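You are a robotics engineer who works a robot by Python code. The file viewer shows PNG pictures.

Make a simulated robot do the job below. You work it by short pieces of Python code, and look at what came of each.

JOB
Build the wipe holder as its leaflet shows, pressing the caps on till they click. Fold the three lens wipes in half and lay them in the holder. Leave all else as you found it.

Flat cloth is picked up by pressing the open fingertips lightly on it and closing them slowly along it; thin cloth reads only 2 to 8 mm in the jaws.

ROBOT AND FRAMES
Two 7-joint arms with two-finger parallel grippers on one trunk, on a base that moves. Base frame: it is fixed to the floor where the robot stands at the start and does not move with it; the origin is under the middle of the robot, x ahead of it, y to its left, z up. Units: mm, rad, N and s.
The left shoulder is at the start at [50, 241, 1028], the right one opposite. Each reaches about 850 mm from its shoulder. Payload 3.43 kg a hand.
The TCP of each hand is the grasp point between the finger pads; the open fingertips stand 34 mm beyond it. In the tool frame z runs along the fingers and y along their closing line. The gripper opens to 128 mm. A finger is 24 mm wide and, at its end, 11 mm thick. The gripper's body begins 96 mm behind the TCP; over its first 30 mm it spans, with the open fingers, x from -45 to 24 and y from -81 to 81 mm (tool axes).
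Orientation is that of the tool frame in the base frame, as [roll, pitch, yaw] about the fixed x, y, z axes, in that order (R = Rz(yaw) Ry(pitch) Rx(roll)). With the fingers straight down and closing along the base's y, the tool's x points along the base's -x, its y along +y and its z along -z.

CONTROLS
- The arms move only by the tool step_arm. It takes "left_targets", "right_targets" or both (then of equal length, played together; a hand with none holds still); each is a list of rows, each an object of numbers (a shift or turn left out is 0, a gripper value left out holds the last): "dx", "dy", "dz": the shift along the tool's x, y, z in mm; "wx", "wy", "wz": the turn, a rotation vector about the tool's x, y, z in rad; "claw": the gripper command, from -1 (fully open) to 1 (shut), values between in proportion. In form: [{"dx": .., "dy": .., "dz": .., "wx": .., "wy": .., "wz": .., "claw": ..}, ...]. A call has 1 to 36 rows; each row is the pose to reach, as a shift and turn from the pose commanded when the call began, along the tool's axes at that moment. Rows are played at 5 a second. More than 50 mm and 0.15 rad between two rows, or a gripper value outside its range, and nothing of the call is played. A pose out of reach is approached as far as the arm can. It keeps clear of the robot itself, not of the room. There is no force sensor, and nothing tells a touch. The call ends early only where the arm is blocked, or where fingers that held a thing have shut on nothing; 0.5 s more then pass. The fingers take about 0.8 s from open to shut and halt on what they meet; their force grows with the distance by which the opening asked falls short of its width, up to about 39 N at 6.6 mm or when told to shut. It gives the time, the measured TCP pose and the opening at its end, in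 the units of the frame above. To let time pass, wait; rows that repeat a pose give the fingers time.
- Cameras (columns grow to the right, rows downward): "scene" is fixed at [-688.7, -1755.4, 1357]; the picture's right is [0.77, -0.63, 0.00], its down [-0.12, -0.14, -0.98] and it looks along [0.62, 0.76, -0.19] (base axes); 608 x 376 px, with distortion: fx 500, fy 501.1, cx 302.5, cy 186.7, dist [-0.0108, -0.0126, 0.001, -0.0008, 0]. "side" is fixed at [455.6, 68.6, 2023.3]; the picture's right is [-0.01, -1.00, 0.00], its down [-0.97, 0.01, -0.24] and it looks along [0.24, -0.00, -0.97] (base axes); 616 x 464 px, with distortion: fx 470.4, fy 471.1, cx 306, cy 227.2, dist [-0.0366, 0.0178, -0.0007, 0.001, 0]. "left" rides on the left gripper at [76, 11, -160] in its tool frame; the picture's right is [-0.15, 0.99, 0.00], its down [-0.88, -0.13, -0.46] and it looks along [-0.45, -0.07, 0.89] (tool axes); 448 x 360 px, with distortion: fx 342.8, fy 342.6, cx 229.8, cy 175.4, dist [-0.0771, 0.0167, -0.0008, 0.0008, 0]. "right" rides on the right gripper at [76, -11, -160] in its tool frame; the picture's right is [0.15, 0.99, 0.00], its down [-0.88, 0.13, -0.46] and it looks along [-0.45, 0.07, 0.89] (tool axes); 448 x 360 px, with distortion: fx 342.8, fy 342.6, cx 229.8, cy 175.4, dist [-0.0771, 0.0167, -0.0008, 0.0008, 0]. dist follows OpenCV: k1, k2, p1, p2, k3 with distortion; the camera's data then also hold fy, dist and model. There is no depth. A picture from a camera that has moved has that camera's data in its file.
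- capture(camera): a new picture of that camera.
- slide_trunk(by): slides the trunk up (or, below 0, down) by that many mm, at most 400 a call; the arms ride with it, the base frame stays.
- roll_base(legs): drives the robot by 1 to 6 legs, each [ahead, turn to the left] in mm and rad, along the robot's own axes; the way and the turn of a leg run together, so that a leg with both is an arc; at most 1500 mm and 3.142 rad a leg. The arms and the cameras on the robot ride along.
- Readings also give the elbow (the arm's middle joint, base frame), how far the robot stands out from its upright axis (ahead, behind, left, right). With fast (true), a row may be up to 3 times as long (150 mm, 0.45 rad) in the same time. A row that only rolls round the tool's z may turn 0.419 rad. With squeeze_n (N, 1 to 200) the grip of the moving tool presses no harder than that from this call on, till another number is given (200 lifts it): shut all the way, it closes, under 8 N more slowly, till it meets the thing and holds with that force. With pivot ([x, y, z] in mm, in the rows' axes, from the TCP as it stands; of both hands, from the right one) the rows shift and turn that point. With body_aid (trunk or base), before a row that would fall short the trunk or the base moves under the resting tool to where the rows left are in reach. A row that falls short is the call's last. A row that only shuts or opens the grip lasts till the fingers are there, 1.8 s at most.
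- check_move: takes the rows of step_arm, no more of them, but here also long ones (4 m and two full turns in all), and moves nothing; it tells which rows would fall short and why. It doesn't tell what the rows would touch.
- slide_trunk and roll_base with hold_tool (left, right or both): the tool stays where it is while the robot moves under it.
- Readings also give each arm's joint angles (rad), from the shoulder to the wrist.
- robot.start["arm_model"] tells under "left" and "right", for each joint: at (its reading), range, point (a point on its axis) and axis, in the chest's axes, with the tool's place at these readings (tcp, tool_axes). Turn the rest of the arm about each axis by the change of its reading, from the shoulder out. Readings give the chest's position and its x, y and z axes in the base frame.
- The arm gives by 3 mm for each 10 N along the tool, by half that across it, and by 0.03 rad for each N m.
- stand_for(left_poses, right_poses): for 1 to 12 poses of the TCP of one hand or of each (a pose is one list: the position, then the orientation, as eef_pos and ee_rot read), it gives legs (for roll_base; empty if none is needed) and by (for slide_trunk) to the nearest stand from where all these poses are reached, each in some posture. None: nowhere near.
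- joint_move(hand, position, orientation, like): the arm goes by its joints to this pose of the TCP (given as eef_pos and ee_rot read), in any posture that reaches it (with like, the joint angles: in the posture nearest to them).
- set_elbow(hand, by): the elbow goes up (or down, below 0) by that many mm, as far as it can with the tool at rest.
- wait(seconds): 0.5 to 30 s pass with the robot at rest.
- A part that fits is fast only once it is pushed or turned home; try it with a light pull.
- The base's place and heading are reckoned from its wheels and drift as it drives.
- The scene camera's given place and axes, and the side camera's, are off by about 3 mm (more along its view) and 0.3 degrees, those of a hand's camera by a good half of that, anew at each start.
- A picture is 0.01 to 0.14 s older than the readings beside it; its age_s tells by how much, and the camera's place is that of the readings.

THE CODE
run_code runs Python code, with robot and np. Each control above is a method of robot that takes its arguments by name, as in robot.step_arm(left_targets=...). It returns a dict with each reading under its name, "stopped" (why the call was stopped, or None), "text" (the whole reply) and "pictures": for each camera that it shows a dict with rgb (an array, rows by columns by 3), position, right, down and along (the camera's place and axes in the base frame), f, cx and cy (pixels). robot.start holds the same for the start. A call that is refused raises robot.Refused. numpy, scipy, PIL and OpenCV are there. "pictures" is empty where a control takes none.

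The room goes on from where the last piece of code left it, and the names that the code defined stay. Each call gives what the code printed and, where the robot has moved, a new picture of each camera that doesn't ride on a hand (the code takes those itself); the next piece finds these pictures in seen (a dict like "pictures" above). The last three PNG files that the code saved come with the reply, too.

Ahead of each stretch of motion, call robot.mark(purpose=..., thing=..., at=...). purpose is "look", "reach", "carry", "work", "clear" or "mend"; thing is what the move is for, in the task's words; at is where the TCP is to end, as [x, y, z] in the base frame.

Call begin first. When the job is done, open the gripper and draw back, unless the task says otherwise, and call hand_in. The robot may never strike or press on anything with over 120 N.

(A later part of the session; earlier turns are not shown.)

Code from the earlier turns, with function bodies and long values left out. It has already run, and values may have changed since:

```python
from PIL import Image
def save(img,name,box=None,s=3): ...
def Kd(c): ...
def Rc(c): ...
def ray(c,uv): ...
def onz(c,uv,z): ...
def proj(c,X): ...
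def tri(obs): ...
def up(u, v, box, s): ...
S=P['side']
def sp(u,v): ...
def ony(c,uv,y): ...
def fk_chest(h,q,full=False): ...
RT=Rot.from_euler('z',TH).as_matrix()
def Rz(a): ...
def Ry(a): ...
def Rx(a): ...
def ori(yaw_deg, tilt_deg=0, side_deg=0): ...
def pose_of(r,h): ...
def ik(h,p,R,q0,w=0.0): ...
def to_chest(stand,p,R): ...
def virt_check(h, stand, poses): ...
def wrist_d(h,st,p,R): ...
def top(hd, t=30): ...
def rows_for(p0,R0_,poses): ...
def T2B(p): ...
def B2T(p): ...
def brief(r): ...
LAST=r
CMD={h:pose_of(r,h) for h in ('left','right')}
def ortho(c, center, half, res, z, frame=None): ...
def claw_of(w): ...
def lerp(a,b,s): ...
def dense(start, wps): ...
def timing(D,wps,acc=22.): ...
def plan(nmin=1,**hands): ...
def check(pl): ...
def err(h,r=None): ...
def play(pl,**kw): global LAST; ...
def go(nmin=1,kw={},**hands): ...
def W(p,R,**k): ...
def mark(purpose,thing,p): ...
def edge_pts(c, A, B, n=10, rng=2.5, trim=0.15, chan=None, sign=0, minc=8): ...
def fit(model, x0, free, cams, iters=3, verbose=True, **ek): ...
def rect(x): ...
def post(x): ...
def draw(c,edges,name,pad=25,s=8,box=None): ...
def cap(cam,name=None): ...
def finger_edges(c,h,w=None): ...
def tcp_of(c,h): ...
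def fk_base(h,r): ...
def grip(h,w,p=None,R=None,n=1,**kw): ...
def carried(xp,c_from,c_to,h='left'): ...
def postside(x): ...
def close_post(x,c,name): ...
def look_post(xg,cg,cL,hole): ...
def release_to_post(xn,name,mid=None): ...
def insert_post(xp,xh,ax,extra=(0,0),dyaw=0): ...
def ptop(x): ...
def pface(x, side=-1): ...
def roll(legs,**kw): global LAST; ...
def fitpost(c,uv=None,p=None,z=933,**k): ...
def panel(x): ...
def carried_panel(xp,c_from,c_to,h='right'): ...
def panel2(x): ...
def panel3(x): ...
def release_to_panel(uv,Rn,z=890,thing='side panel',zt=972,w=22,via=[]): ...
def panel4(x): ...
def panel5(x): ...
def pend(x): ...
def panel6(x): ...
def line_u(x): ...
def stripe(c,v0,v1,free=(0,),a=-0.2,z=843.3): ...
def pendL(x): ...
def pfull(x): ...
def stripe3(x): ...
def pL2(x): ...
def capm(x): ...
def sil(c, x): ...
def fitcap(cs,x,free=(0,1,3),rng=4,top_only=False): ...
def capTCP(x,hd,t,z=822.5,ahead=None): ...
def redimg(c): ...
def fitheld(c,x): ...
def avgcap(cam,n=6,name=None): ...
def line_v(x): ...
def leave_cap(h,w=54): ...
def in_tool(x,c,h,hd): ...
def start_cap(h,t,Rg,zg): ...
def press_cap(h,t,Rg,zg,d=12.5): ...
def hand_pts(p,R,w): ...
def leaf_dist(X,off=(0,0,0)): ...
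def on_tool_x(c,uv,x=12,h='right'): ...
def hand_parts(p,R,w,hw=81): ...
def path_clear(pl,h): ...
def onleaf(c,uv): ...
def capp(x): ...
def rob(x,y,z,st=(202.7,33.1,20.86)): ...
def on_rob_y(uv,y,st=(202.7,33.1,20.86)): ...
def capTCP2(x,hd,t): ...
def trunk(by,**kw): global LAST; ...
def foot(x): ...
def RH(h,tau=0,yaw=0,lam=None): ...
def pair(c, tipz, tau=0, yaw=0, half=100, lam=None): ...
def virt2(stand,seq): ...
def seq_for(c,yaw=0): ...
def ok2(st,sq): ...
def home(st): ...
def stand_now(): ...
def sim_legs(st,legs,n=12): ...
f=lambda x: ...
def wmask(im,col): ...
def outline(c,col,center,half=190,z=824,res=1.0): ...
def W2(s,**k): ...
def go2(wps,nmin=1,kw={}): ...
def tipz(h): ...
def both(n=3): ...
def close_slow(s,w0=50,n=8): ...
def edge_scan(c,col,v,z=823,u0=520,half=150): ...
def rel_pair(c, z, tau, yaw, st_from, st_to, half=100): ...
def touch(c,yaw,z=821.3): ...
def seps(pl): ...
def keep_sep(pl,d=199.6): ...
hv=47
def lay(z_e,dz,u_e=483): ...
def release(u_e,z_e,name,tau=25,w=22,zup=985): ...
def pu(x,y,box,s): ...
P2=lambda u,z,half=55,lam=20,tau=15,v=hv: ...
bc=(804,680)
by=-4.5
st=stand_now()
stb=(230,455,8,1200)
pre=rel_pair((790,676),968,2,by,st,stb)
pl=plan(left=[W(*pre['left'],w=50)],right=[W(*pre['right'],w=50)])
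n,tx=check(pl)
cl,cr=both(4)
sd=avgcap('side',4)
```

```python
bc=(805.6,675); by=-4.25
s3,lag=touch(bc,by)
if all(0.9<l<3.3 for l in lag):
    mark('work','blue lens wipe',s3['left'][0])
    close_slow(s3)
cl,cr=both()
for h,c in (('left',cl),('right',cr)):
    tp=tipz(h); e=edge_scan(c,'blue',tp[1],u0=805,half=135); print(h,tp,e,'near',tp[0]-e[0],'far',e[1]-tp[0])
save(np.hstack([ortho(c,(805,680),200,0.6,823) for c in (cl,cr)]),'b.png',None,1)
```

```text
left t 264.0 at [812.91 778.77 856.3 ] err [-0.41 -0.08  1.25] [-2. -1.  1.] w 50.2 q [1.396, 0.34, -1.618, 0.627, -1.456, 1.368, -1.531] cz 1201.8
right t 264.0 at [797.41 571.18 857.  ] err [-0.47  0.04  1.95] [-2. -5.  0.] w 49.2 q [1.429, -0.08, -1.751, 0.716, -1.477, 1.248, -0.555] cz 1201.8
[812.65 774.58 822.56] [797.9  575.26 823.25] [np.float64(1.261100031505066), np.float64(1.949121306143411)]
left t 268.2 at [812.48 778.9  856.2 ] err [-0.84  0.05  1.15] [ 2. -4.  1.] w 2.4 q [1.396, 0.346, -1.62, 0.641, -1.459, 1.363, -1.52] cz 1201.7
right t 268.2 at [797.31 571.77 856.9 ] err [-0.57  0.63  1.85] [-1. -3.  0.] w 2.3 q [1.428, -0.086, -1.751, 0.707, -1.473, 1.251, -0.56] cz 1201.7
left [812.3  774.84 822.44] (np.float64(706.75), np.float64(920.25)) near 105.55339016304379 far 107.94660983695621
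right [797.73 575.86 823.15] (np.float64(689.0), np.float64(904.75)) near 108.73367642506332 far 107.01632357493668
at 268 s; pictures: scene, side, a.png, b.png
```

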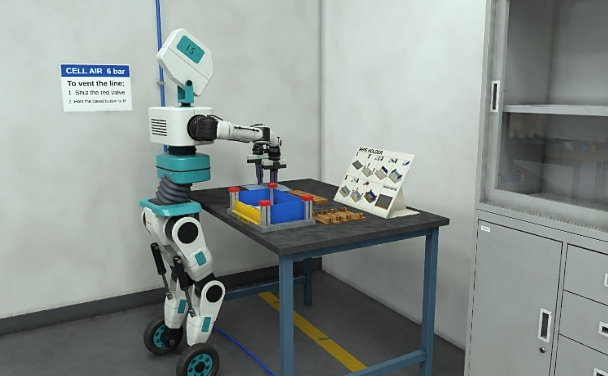

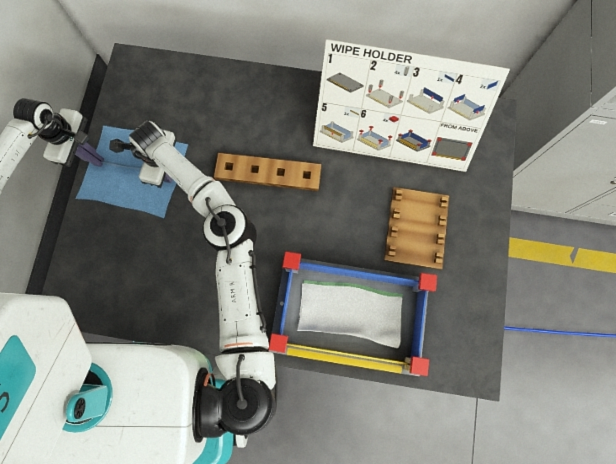

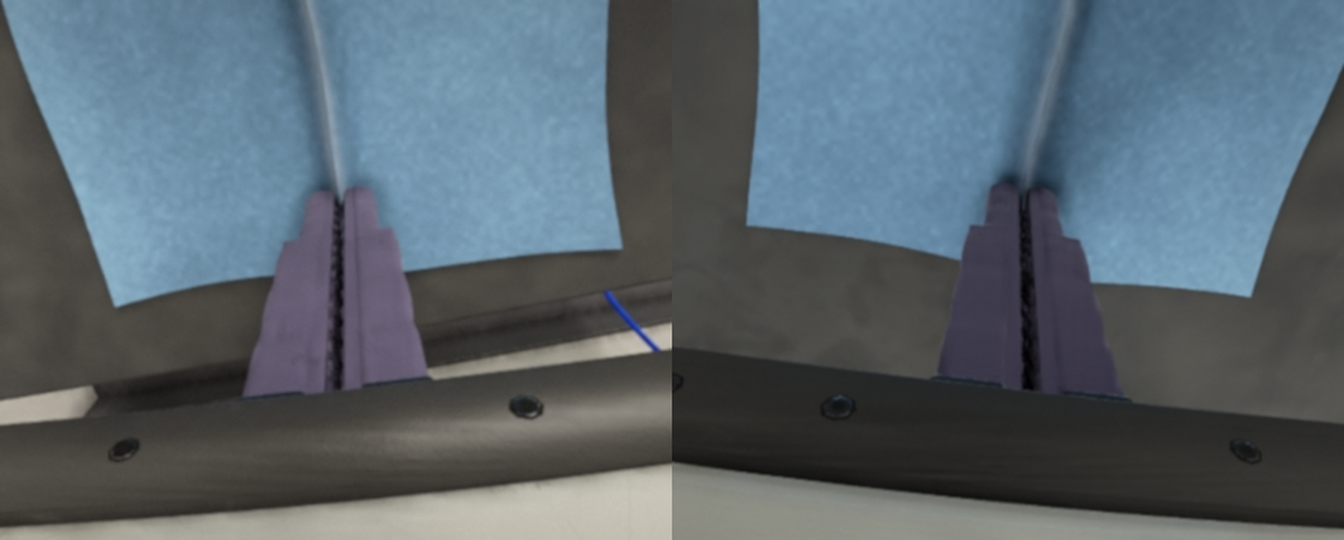

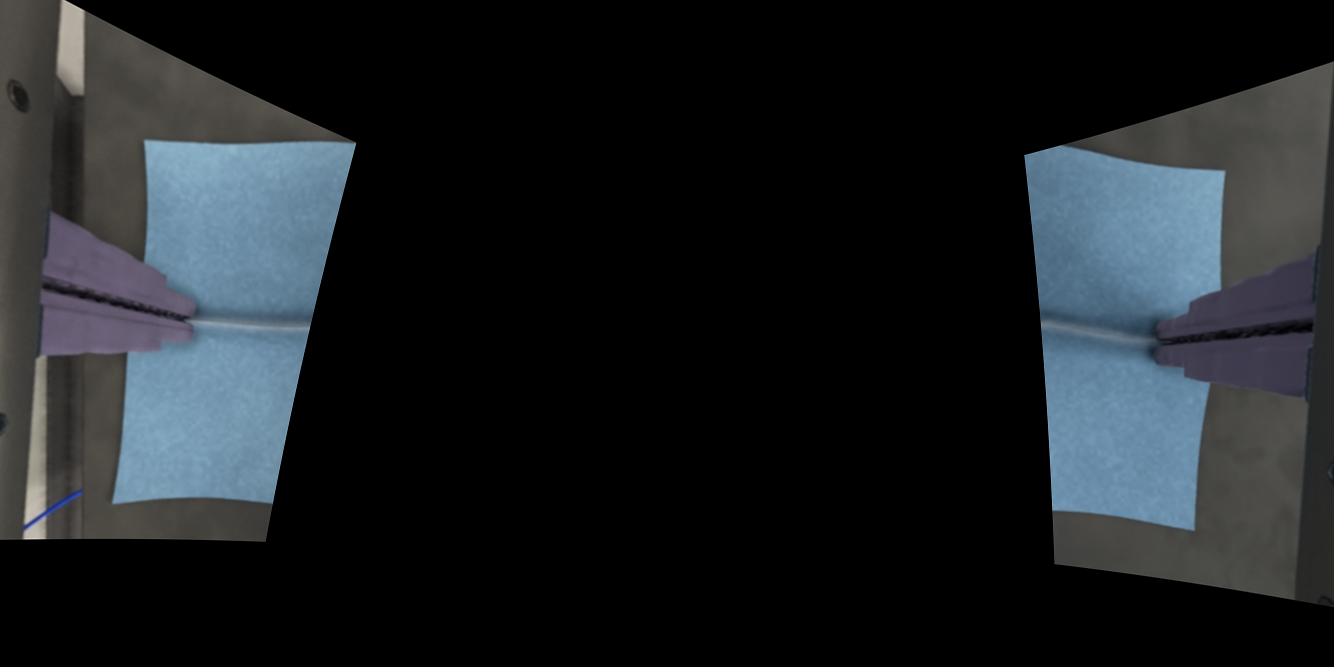

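```python
st=stand_now(); sth=(163,445.2,-30,1200)
end=rel_pair((580,47),1070,22,0,st,sth)
a=pair((800,672),950,3,by); m=pair((775,590),1064,11,12)
pl=plan(left=[W(*a['left'],r=50,v=28),W(*m['left'],r=80,v=38),W(*end['left'],v=38)],right=[W(*a['right'],r=50,v=28),W(*m['right'],r=80,v=38),W(*end['right'],v=38)])
pl=keep_sep(pl,200.0); n,tx=check(pl); print(n,tx)
assert 'every row' in tx
mark('carry','blue lens wipe',pair((478,47),868,25)['left'][0])
play(pl)
sc=avgcap('scene',3); save(sc['rgb'],'c.png',(190,90,350,250),5)
assert min(LAST['left_grip_width'],LAST['right_grip_width'])>1.2
roll([[-68,0],[0,float(np.radians(-29.8-stand_now()[2]))]])
print(stand_now(),tipz('left'),tipz('right'))
cl,cr=both()
save(np.hstack([ortho(c,(520,44),220,0.66,939) for c in (cl,cr)]),'b.png',None,1)
```

```text
15 every row is in reach
left t 271.7 at [ 728.34  478.26 1101.6 ] err [-0.58 -0.32  0.31] [ 2. -0. -1.] w 2.3 q [1.932, 0.0, -1.625, 1.422, -1.607, 1.595, 0.337] cz 1202.0
right t 271.7 at [ 859.41  316.15 1101.5 ] err [0.26 0.12 0.21] [-2. -6.  1.] w 2.3 q [1.768, 0.768, -1.51, 1.323, -1.377, 1.407, -1.545] cz 1202.0
None [234.3, 412.0, -0.651] chest [ 161.29  445.33 1201.9 ] hd -28.03426972447797 L [ 574.87  165.39 1101.7 ] R [ 582.09  -42.82 1101.4 ] [640.0, 280.0, 290.0, 500.0]
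[ 161.29  445.33  -28.03 1201.9 ] [ 587.67  161.71 1070.42] [ 594.49  -38.25 1070.07]
at 278 s; pictures: scene, side, c.png, a.png, b.png
```

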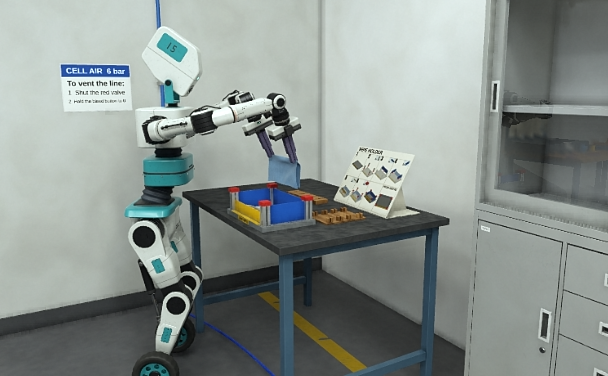

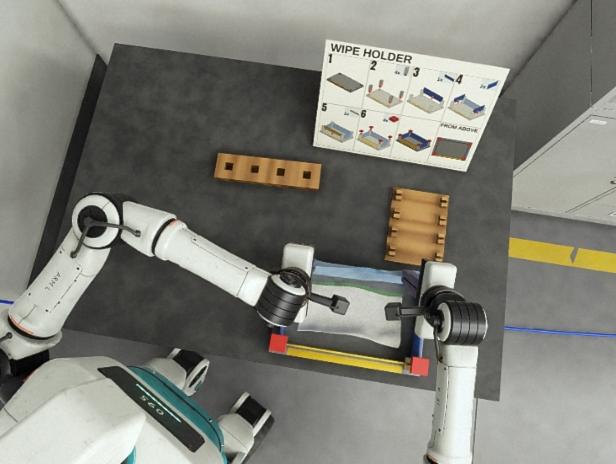

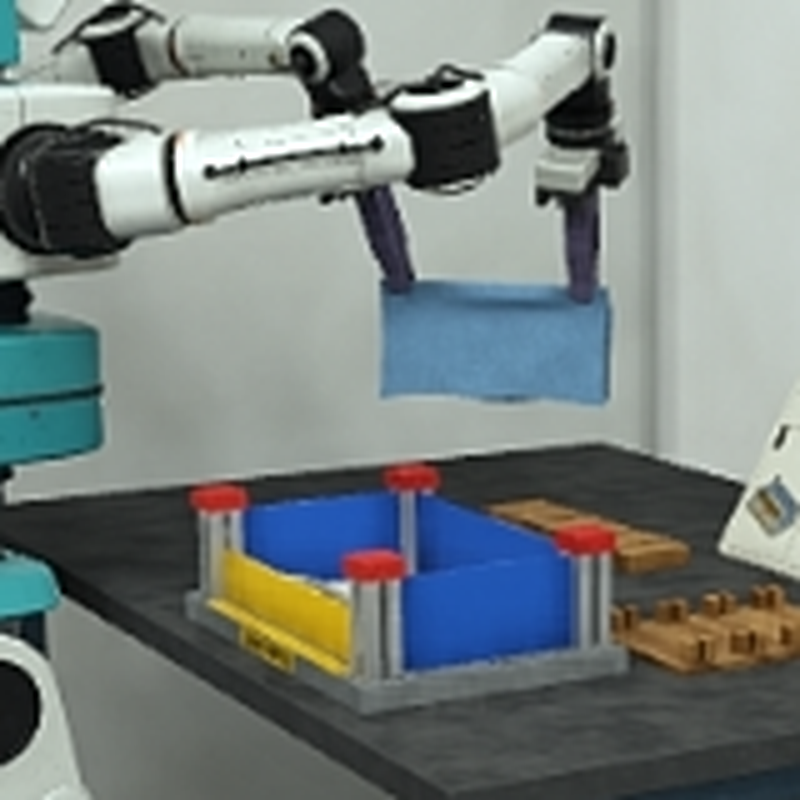

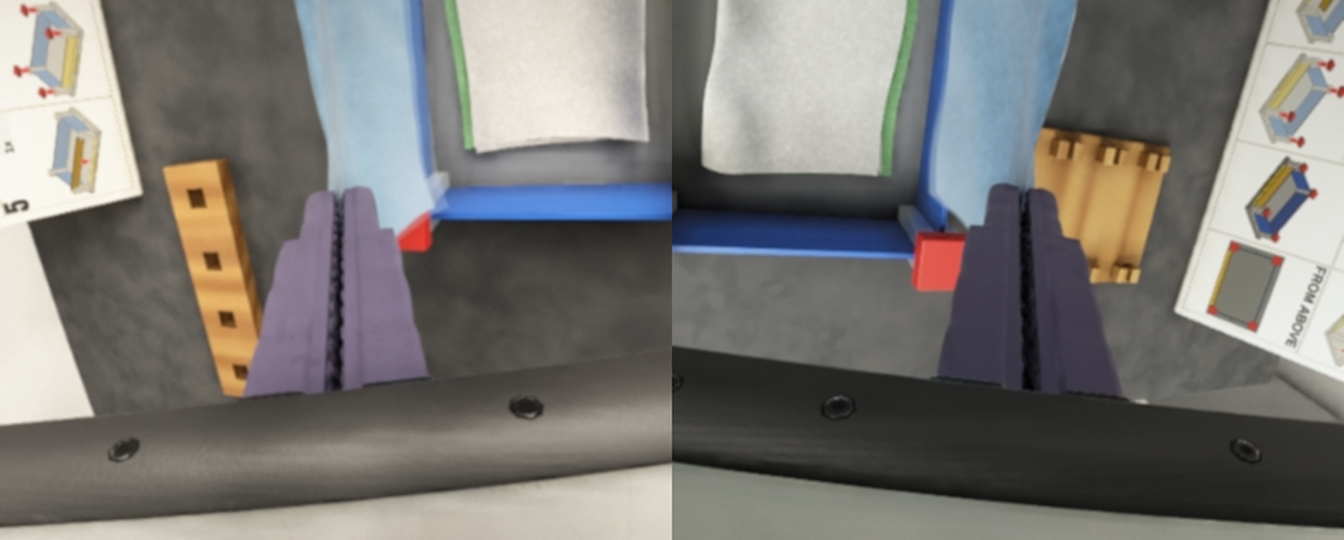

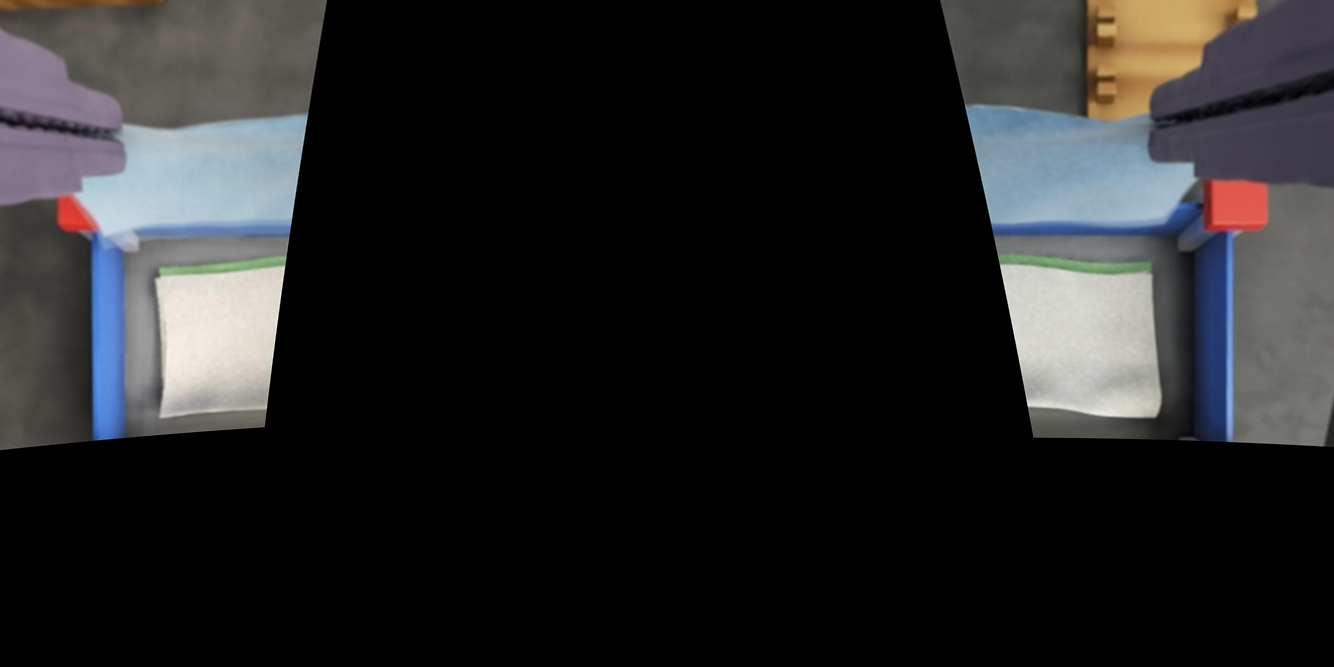

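```python
hv=46.5
wps=[W2(pair((577,hv),1048,22),r=15,v=25),W2(pair((572,hv),969,22),r=14,v=28),W2(pair((546,hv),945,24),r=10,v=18),W2(pair((469,hv),871,28),v=18)]
pl=keep_sep(plan(left=[w['left'] for w in wps],right=[w['right'] for w in wps]),200.0); n,tx=check(pl); print(n,tx)
ret=[W2(pair((460,hv),897,28),r=12,v=18),W2(pair((480,hv+10),985,15),v=35)]
pl2=plan(left=[w['left'] for w in wps+ret],right=[w['right'] for w in wps+ret]); print(check(pl2))
if 'every row' in tx and 'every row' in check(pl2)[1]:
    play(pl); print(tipz('left'),tipz('right'))
    cl,cr=both()
    sd=avgcap('side',4); save(ortho(sd,(520,44),200,0.5,850),'b.png',None,1)
    sc=avgcap('scene',6); save(sc['rgb'],'c.png',(215,165,320,240),10)
```

```text
13 every row is in reach
(18, 'every row is in reach')
left t 285.1 at [453.22 150.08 900.8 ] err [ 0.06 -0.56  0.  ] [-2.  3. -3.] w 2.4 q [1.616, -0.305, -1.906, 1.543, -1.955, 1.484, 0.815] cz 1202.5
right t 285.1 at [452.94 -57.57 900.9 ] err [-0.21  0.07  0.1 ] [5. 5. 3.] w 2.3 q [1.347, 1.267, -1.607, 1.845, -1.602, 0.859, -1.545] cz 1202.5
[468.95 145.83 870.96] [468.61 -53.24 871.04]
at 291 s; pictures: scene, side, a.png, b.png, c.png
```

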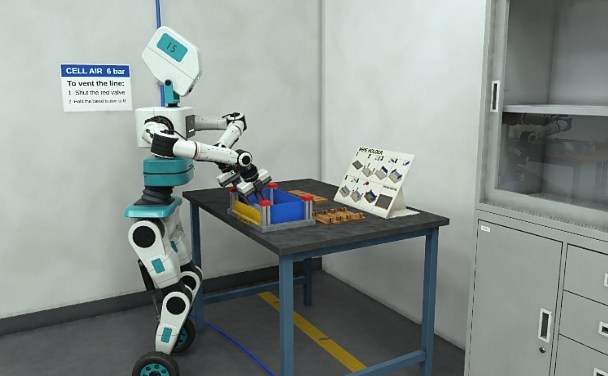

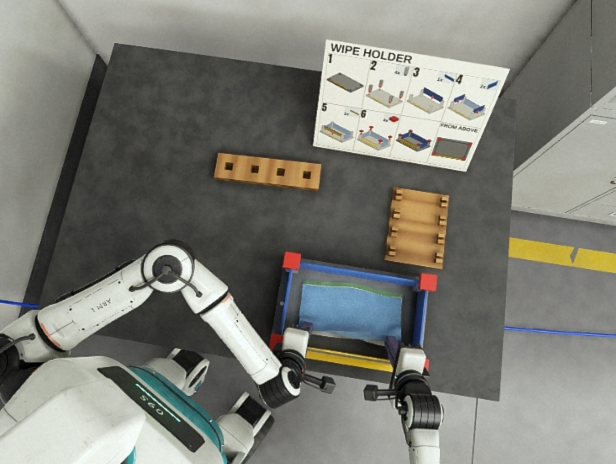

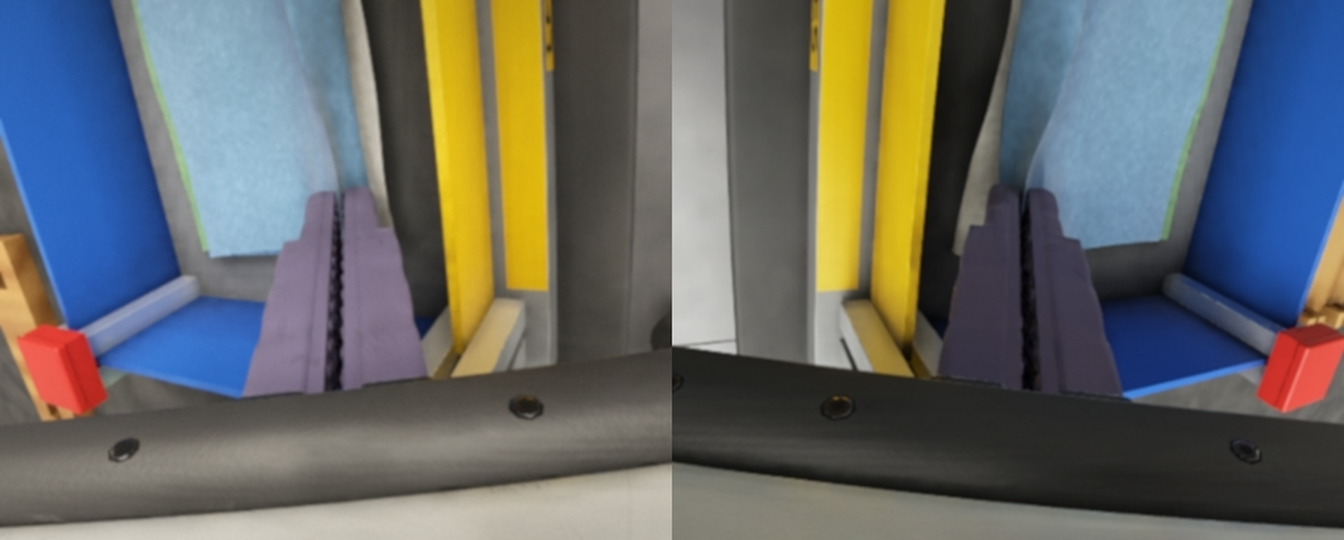

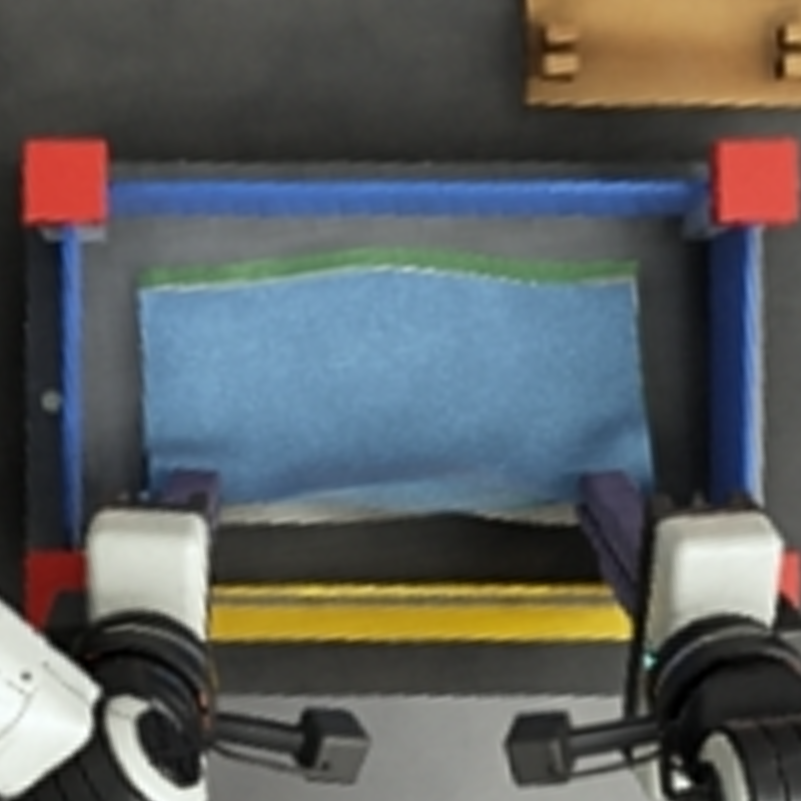

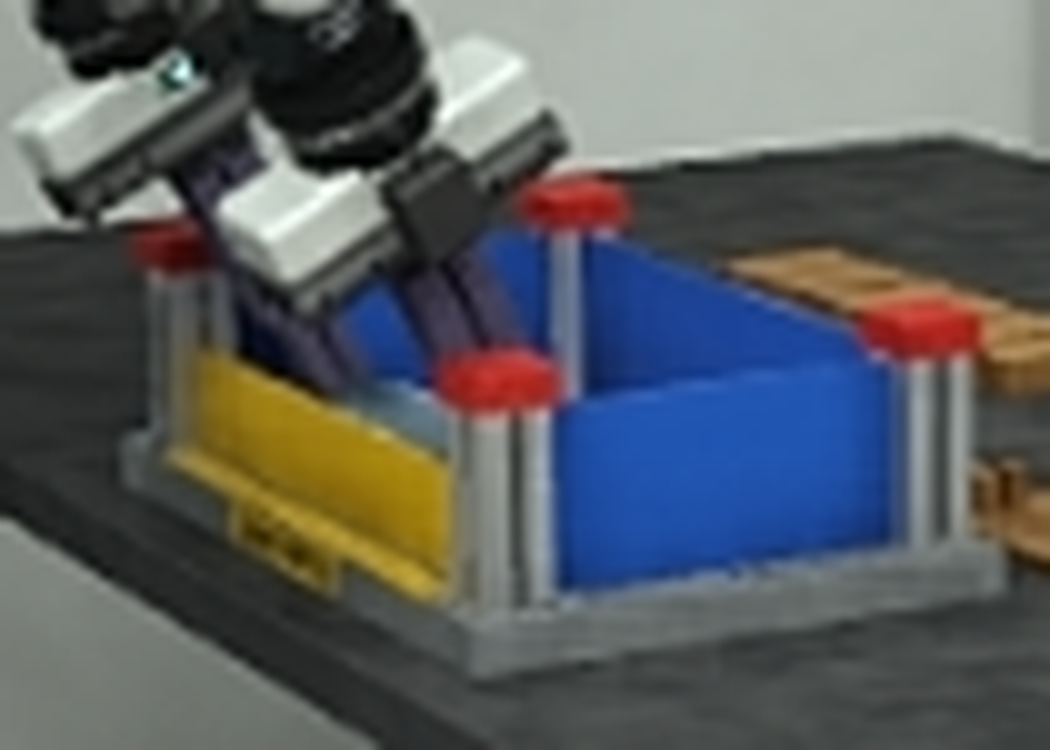

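```python
s=pair((469,hv),871,28)
mark('clear','blue lens wipe',pair((478,hv),925,20,0,85,12)['left'][0])
play({h:[(T2B(s[h][0]),RT@s[h][1],claw_of(20))] for h in s})
go2([W2(pair((459,hv),895,28),r=12,v=16),W2(pair((478,hv),925,20,0,85,12),v=25)])
cl,cr=both()
sd=avgcap('side',4); save(ortho(sd,(520,44),200,0.5,850),'b.png',None,1)
sc=avgcap('scene',6); save(sc['rgb'],'c.png',(215,165,320,240),10)
```

```text
left t 292.0 at [452.69 150.2  900.9 ] err [-0.47 -0.45  0.1 ] [-2.  1. -2.] w 20.4 q [1.616, -0.307, -1.906, 1.543, -1.955, 1.485, 0.817] cz 1202.4
right t 292.0 at [452.6  -57.32 901.2 ] err [-0.56  0.32  0.4 ] [ 0. -2.  1.] w 20.3 q [1.346, 1.272, -1.609, 1.852, -1.611, 0.85, -1.541] cz 1202.4
left t 293.6 at [466.27 138.3  956.6 ] err [-0.36 -0.27  0.35] [-0.  2.  1.] w 20.4 q [1.679, -0.157, -1.749, 1.602, -1.874, 1.429, 0.693] cz 1201.6
right t 293.6 at [465.33 -46.25 956.9 ] err [-1.3  -0.68  0.65] [ 1. -3. -3.] w 20.3 q [1.513, 1.162, -1.587, 1.74, -1.408, 1.147, -1.566] cz 1201.6
at 294 s; pictures: scene, side, a.png, b.png, c.png
```

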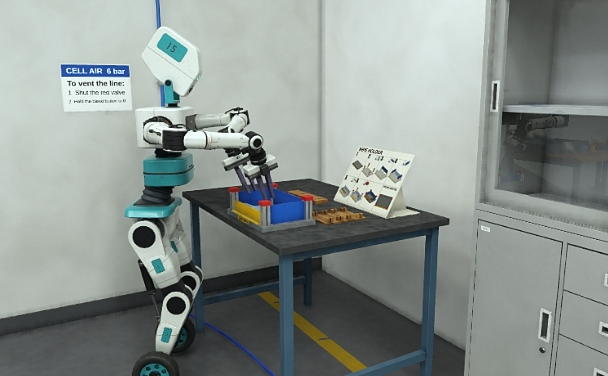

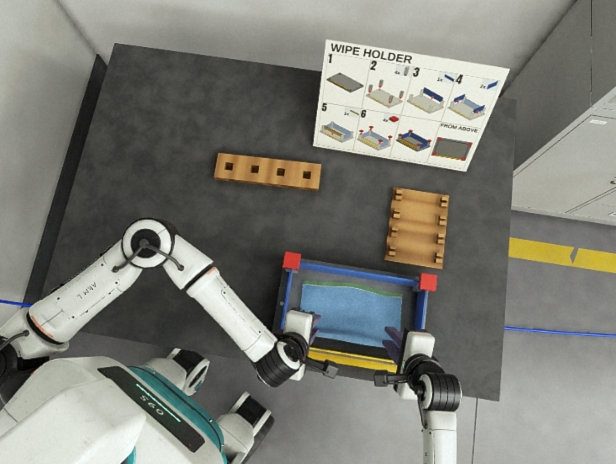

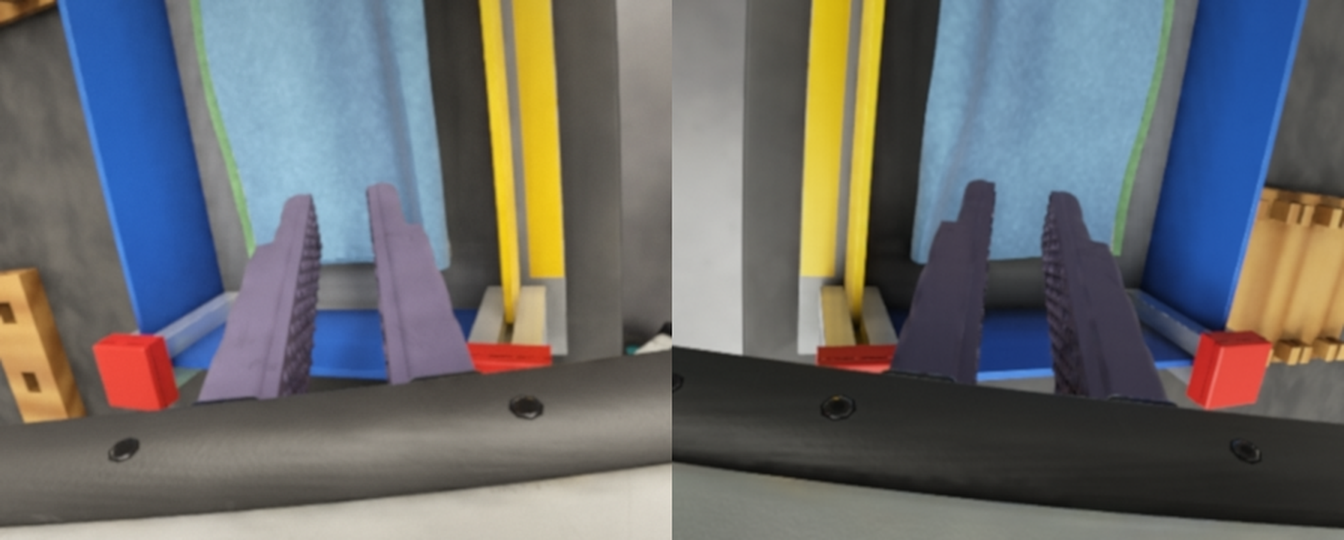

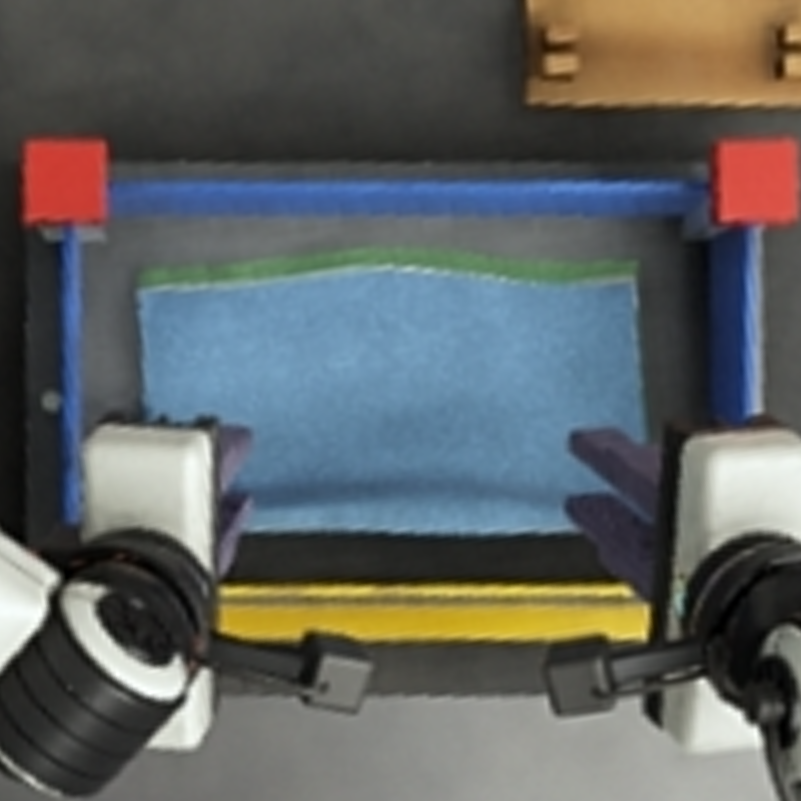

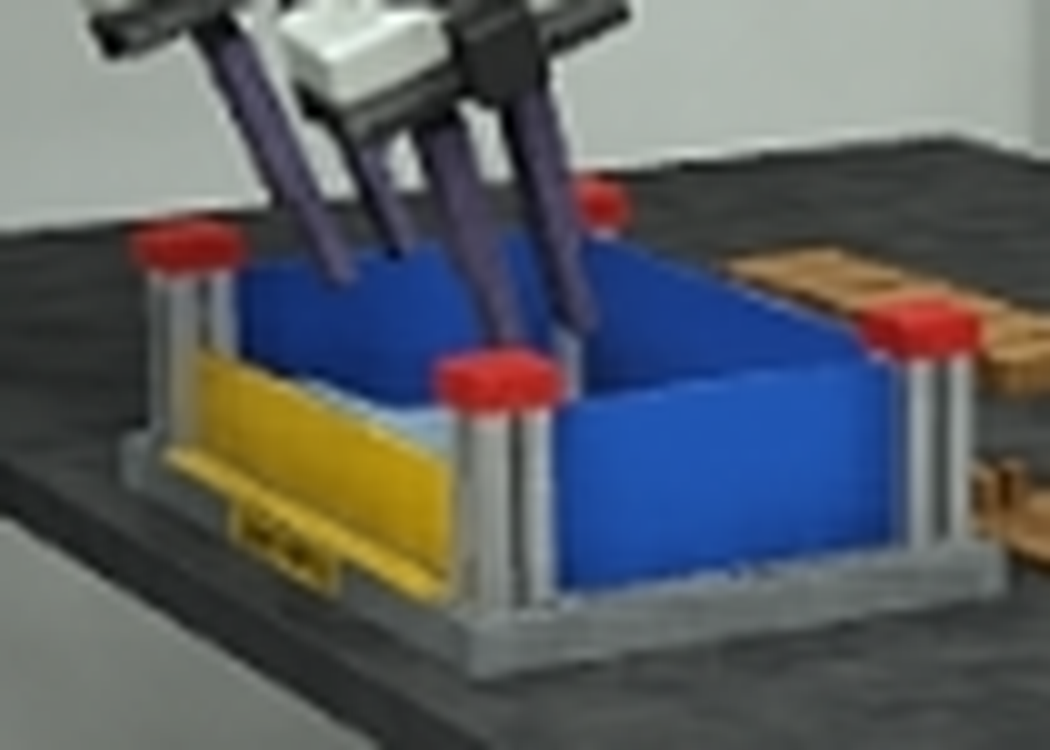

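```python
s=pair((500,hv),1010,10,0,165,14)
mark('clear','wipe holder',s['left'][0])
go2([W2(pair((484,hv),975,16,0,100,12),r=40,v=35,w=60),W2(s,v=40,w=128)])
cl=avgcap('left',8,'l_end'); cr=avgcap('right',8,'r_end'); save(np.hstack([cl['rgb'],cr['rgb']]),'a.png',None,1.5)
save(np.hstack([ortho(cl,(520,150),(100,70),0.25,852),ortho(cr,(520,-60),(100,70),0.25,852)]),'c.png',None,1)
sd=avgcap('side',8); save(ortho(sd,(520,44),200,0.4,850),'b.png',None,1)
```

```text
left t 295.0 at [ 493.77  219.11 1043.  ] err [-0.5  -0.61  0.51] [-0.  2. -3.] w 127.4 q [1.761, 0.222, -1.536, 1.895, -1.649, 1.477, 0.585] cz 1201.6
right t 295.0 at [ 493.73 -126.63 1043.1 ] err [-0.54  0.09  0.61] [ 6. -2.  0.] w 127.6 q [1.674, 0.881, -1.518, 1.114, -1.283, 1.609, -1.822] cz 1201.6
at 295 s; pictures: scene, side, a.png, c.png, b.png
```

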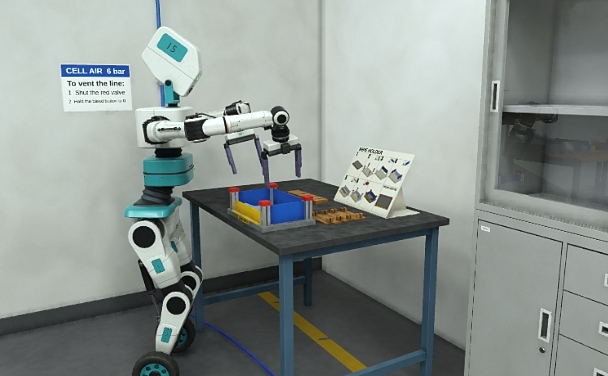

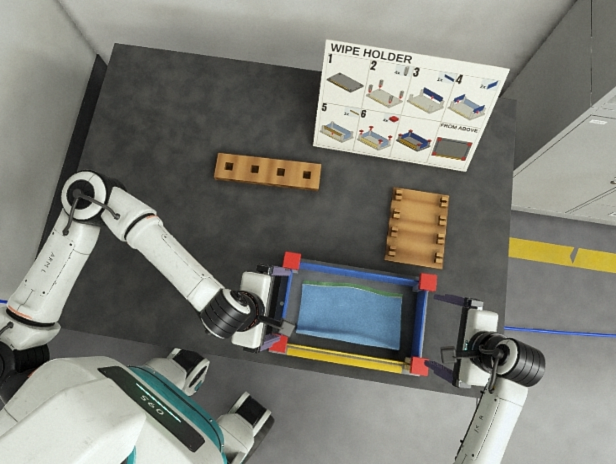

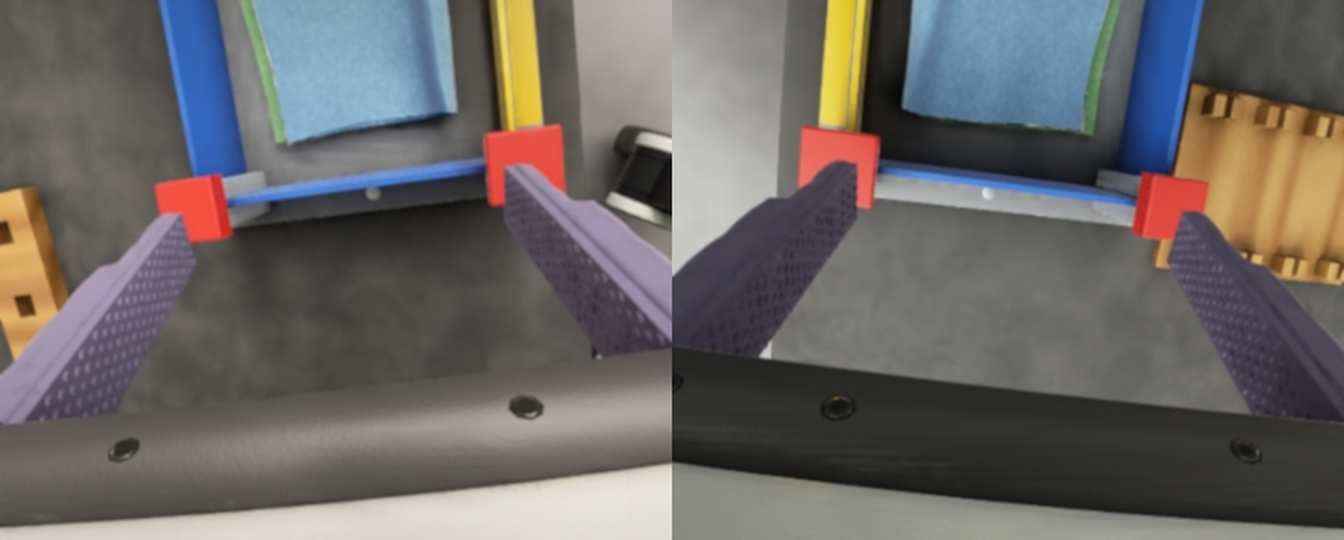

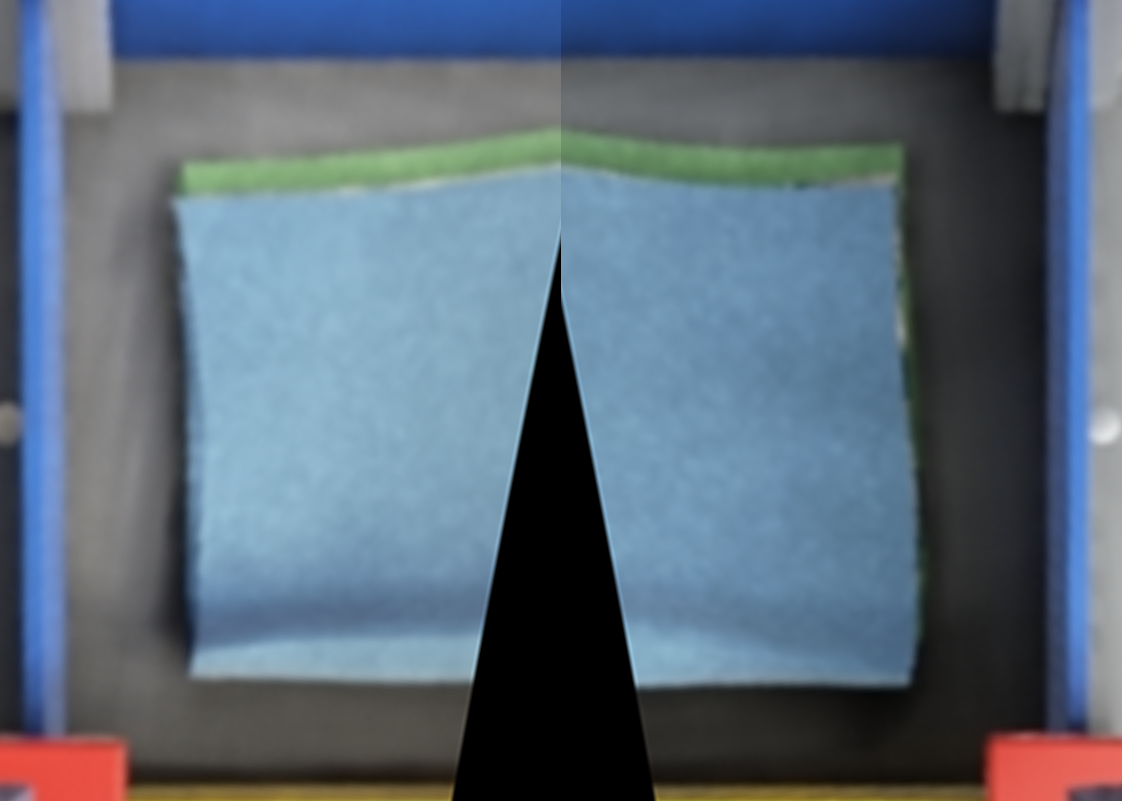

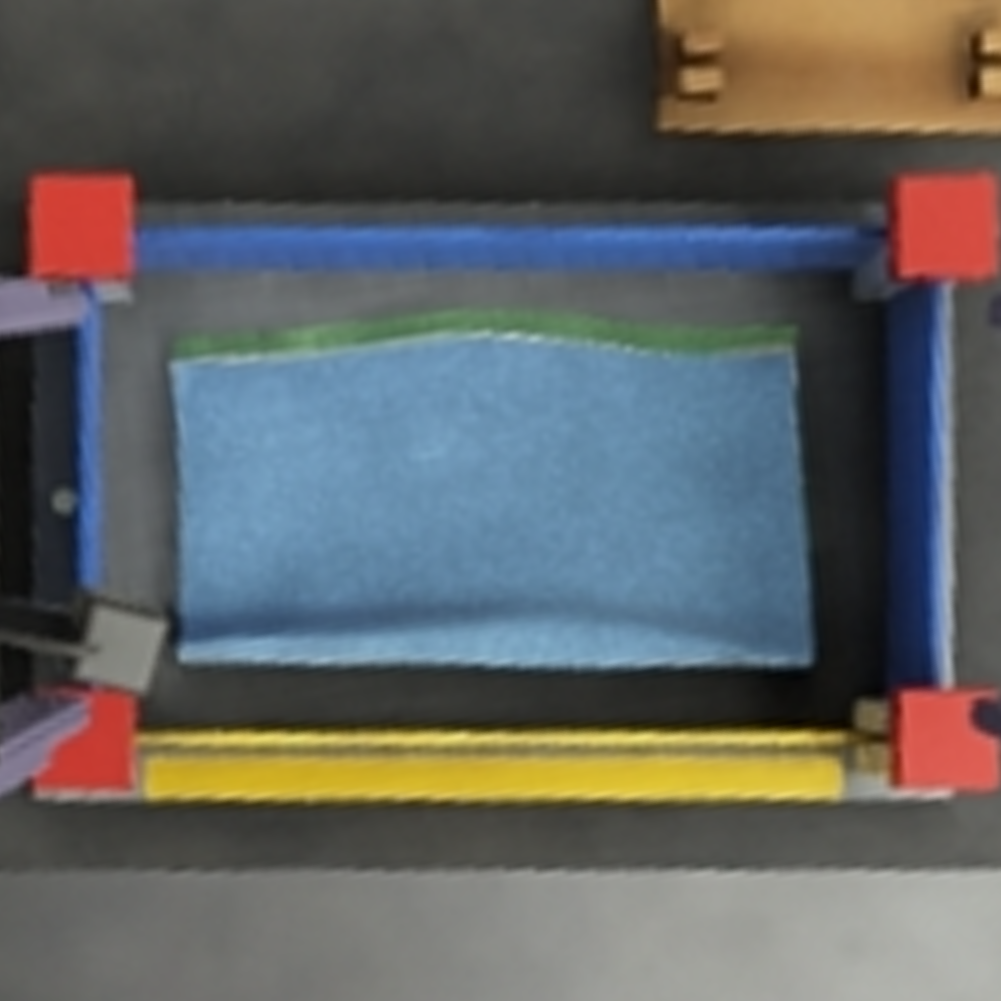

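```python
st=stand_now(); d=-300*np.array([np.cos(np.radians(st[2])),np.sin(np.radians(st[2])),0])
mark('clear','wipe holder',B2T(CMD['left'][0])+d)
roll([[-300,0]])
sd=avgcap('side',8,'s_final'); sc=avgcap('scene',8,'c_final')
save(np.hstack([ortho(S,(780,230),(430,620),1.8,830),ortho(sd,(780,230),(430,620),1.8,830)]),'a.png',None,1)
a=np.array(Image.fromarray(sd['rgb']).crop((305,35,515,180)).resize((1050,725),Image.BICUBIC))
b=np.array(Image.fromarray(sd['rgb']).crop((250,238,460,383)).resize((1050,725),Image.BICUBIC))
Image.fromarray(np.vstack([a,b])).save('b.png')
save(sc['rgb'],'c.png',(215,165,330,245),10)
```

```text
None [-3.9, 591.0, -0.646] chest [-106.02  583.08 1201.7 ] hd -27.73975949200139 L [ 228.29  358.59 1043.5 ] R [ 230.34   13.1  1044.1 ] [640.0, 280.0, 340.0, 530.0]
at 297 s; pictures: scene, side, a.png, b.png, c.png
```

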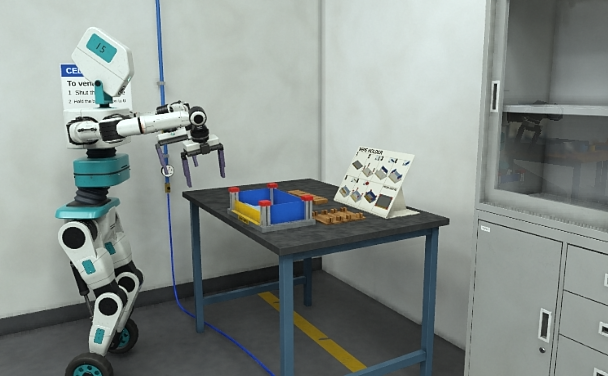

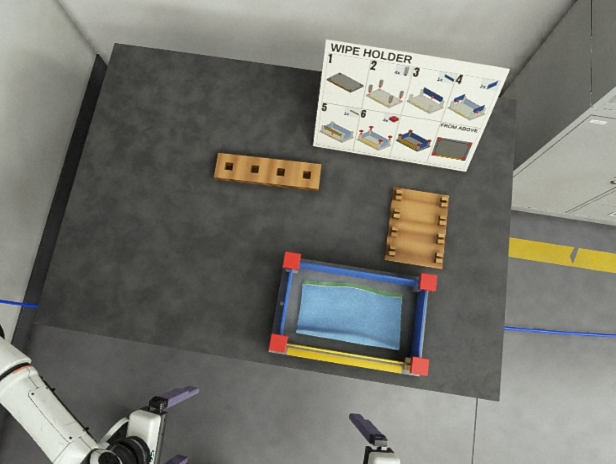

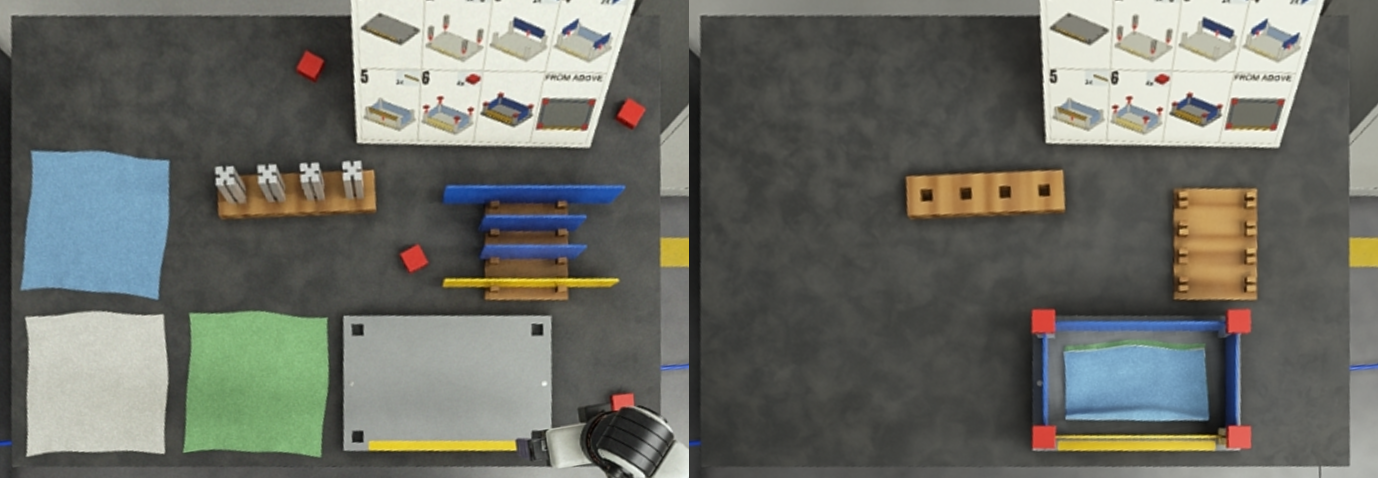

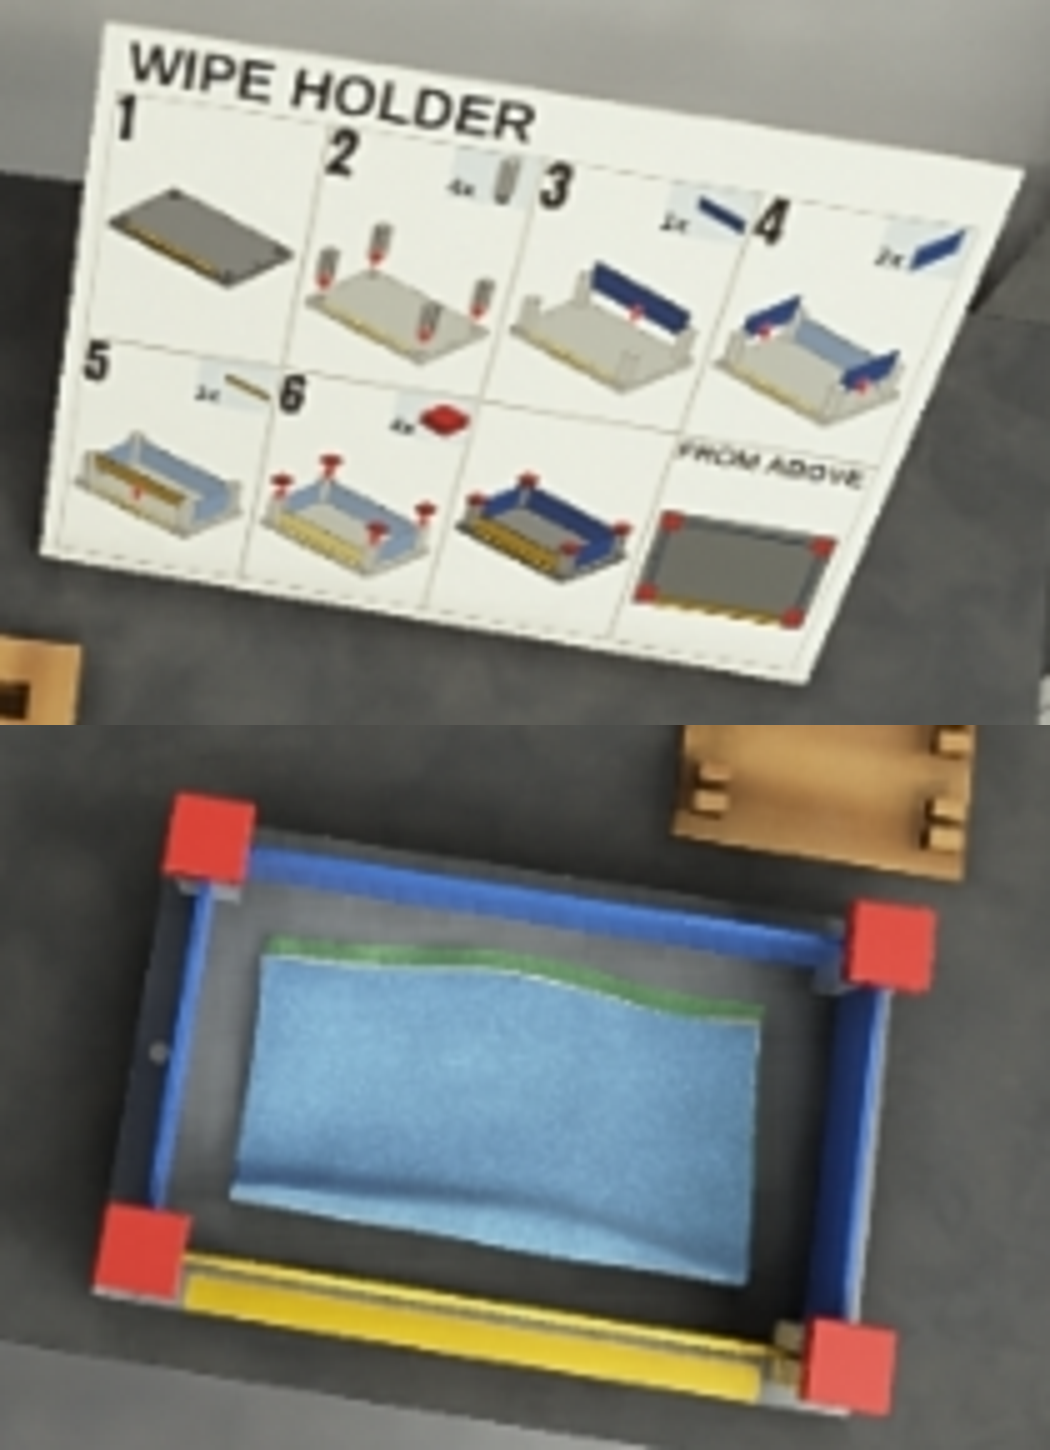

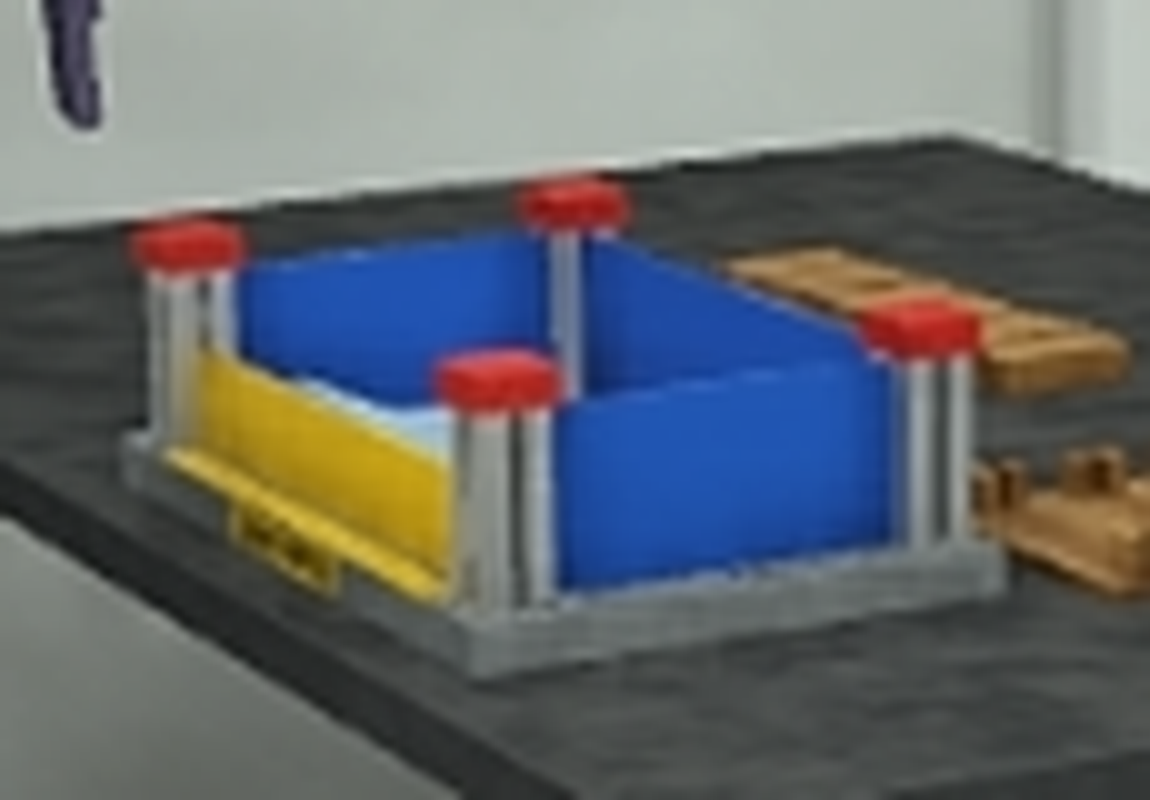

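Request:
hand_in()

```text
Handed in.
```

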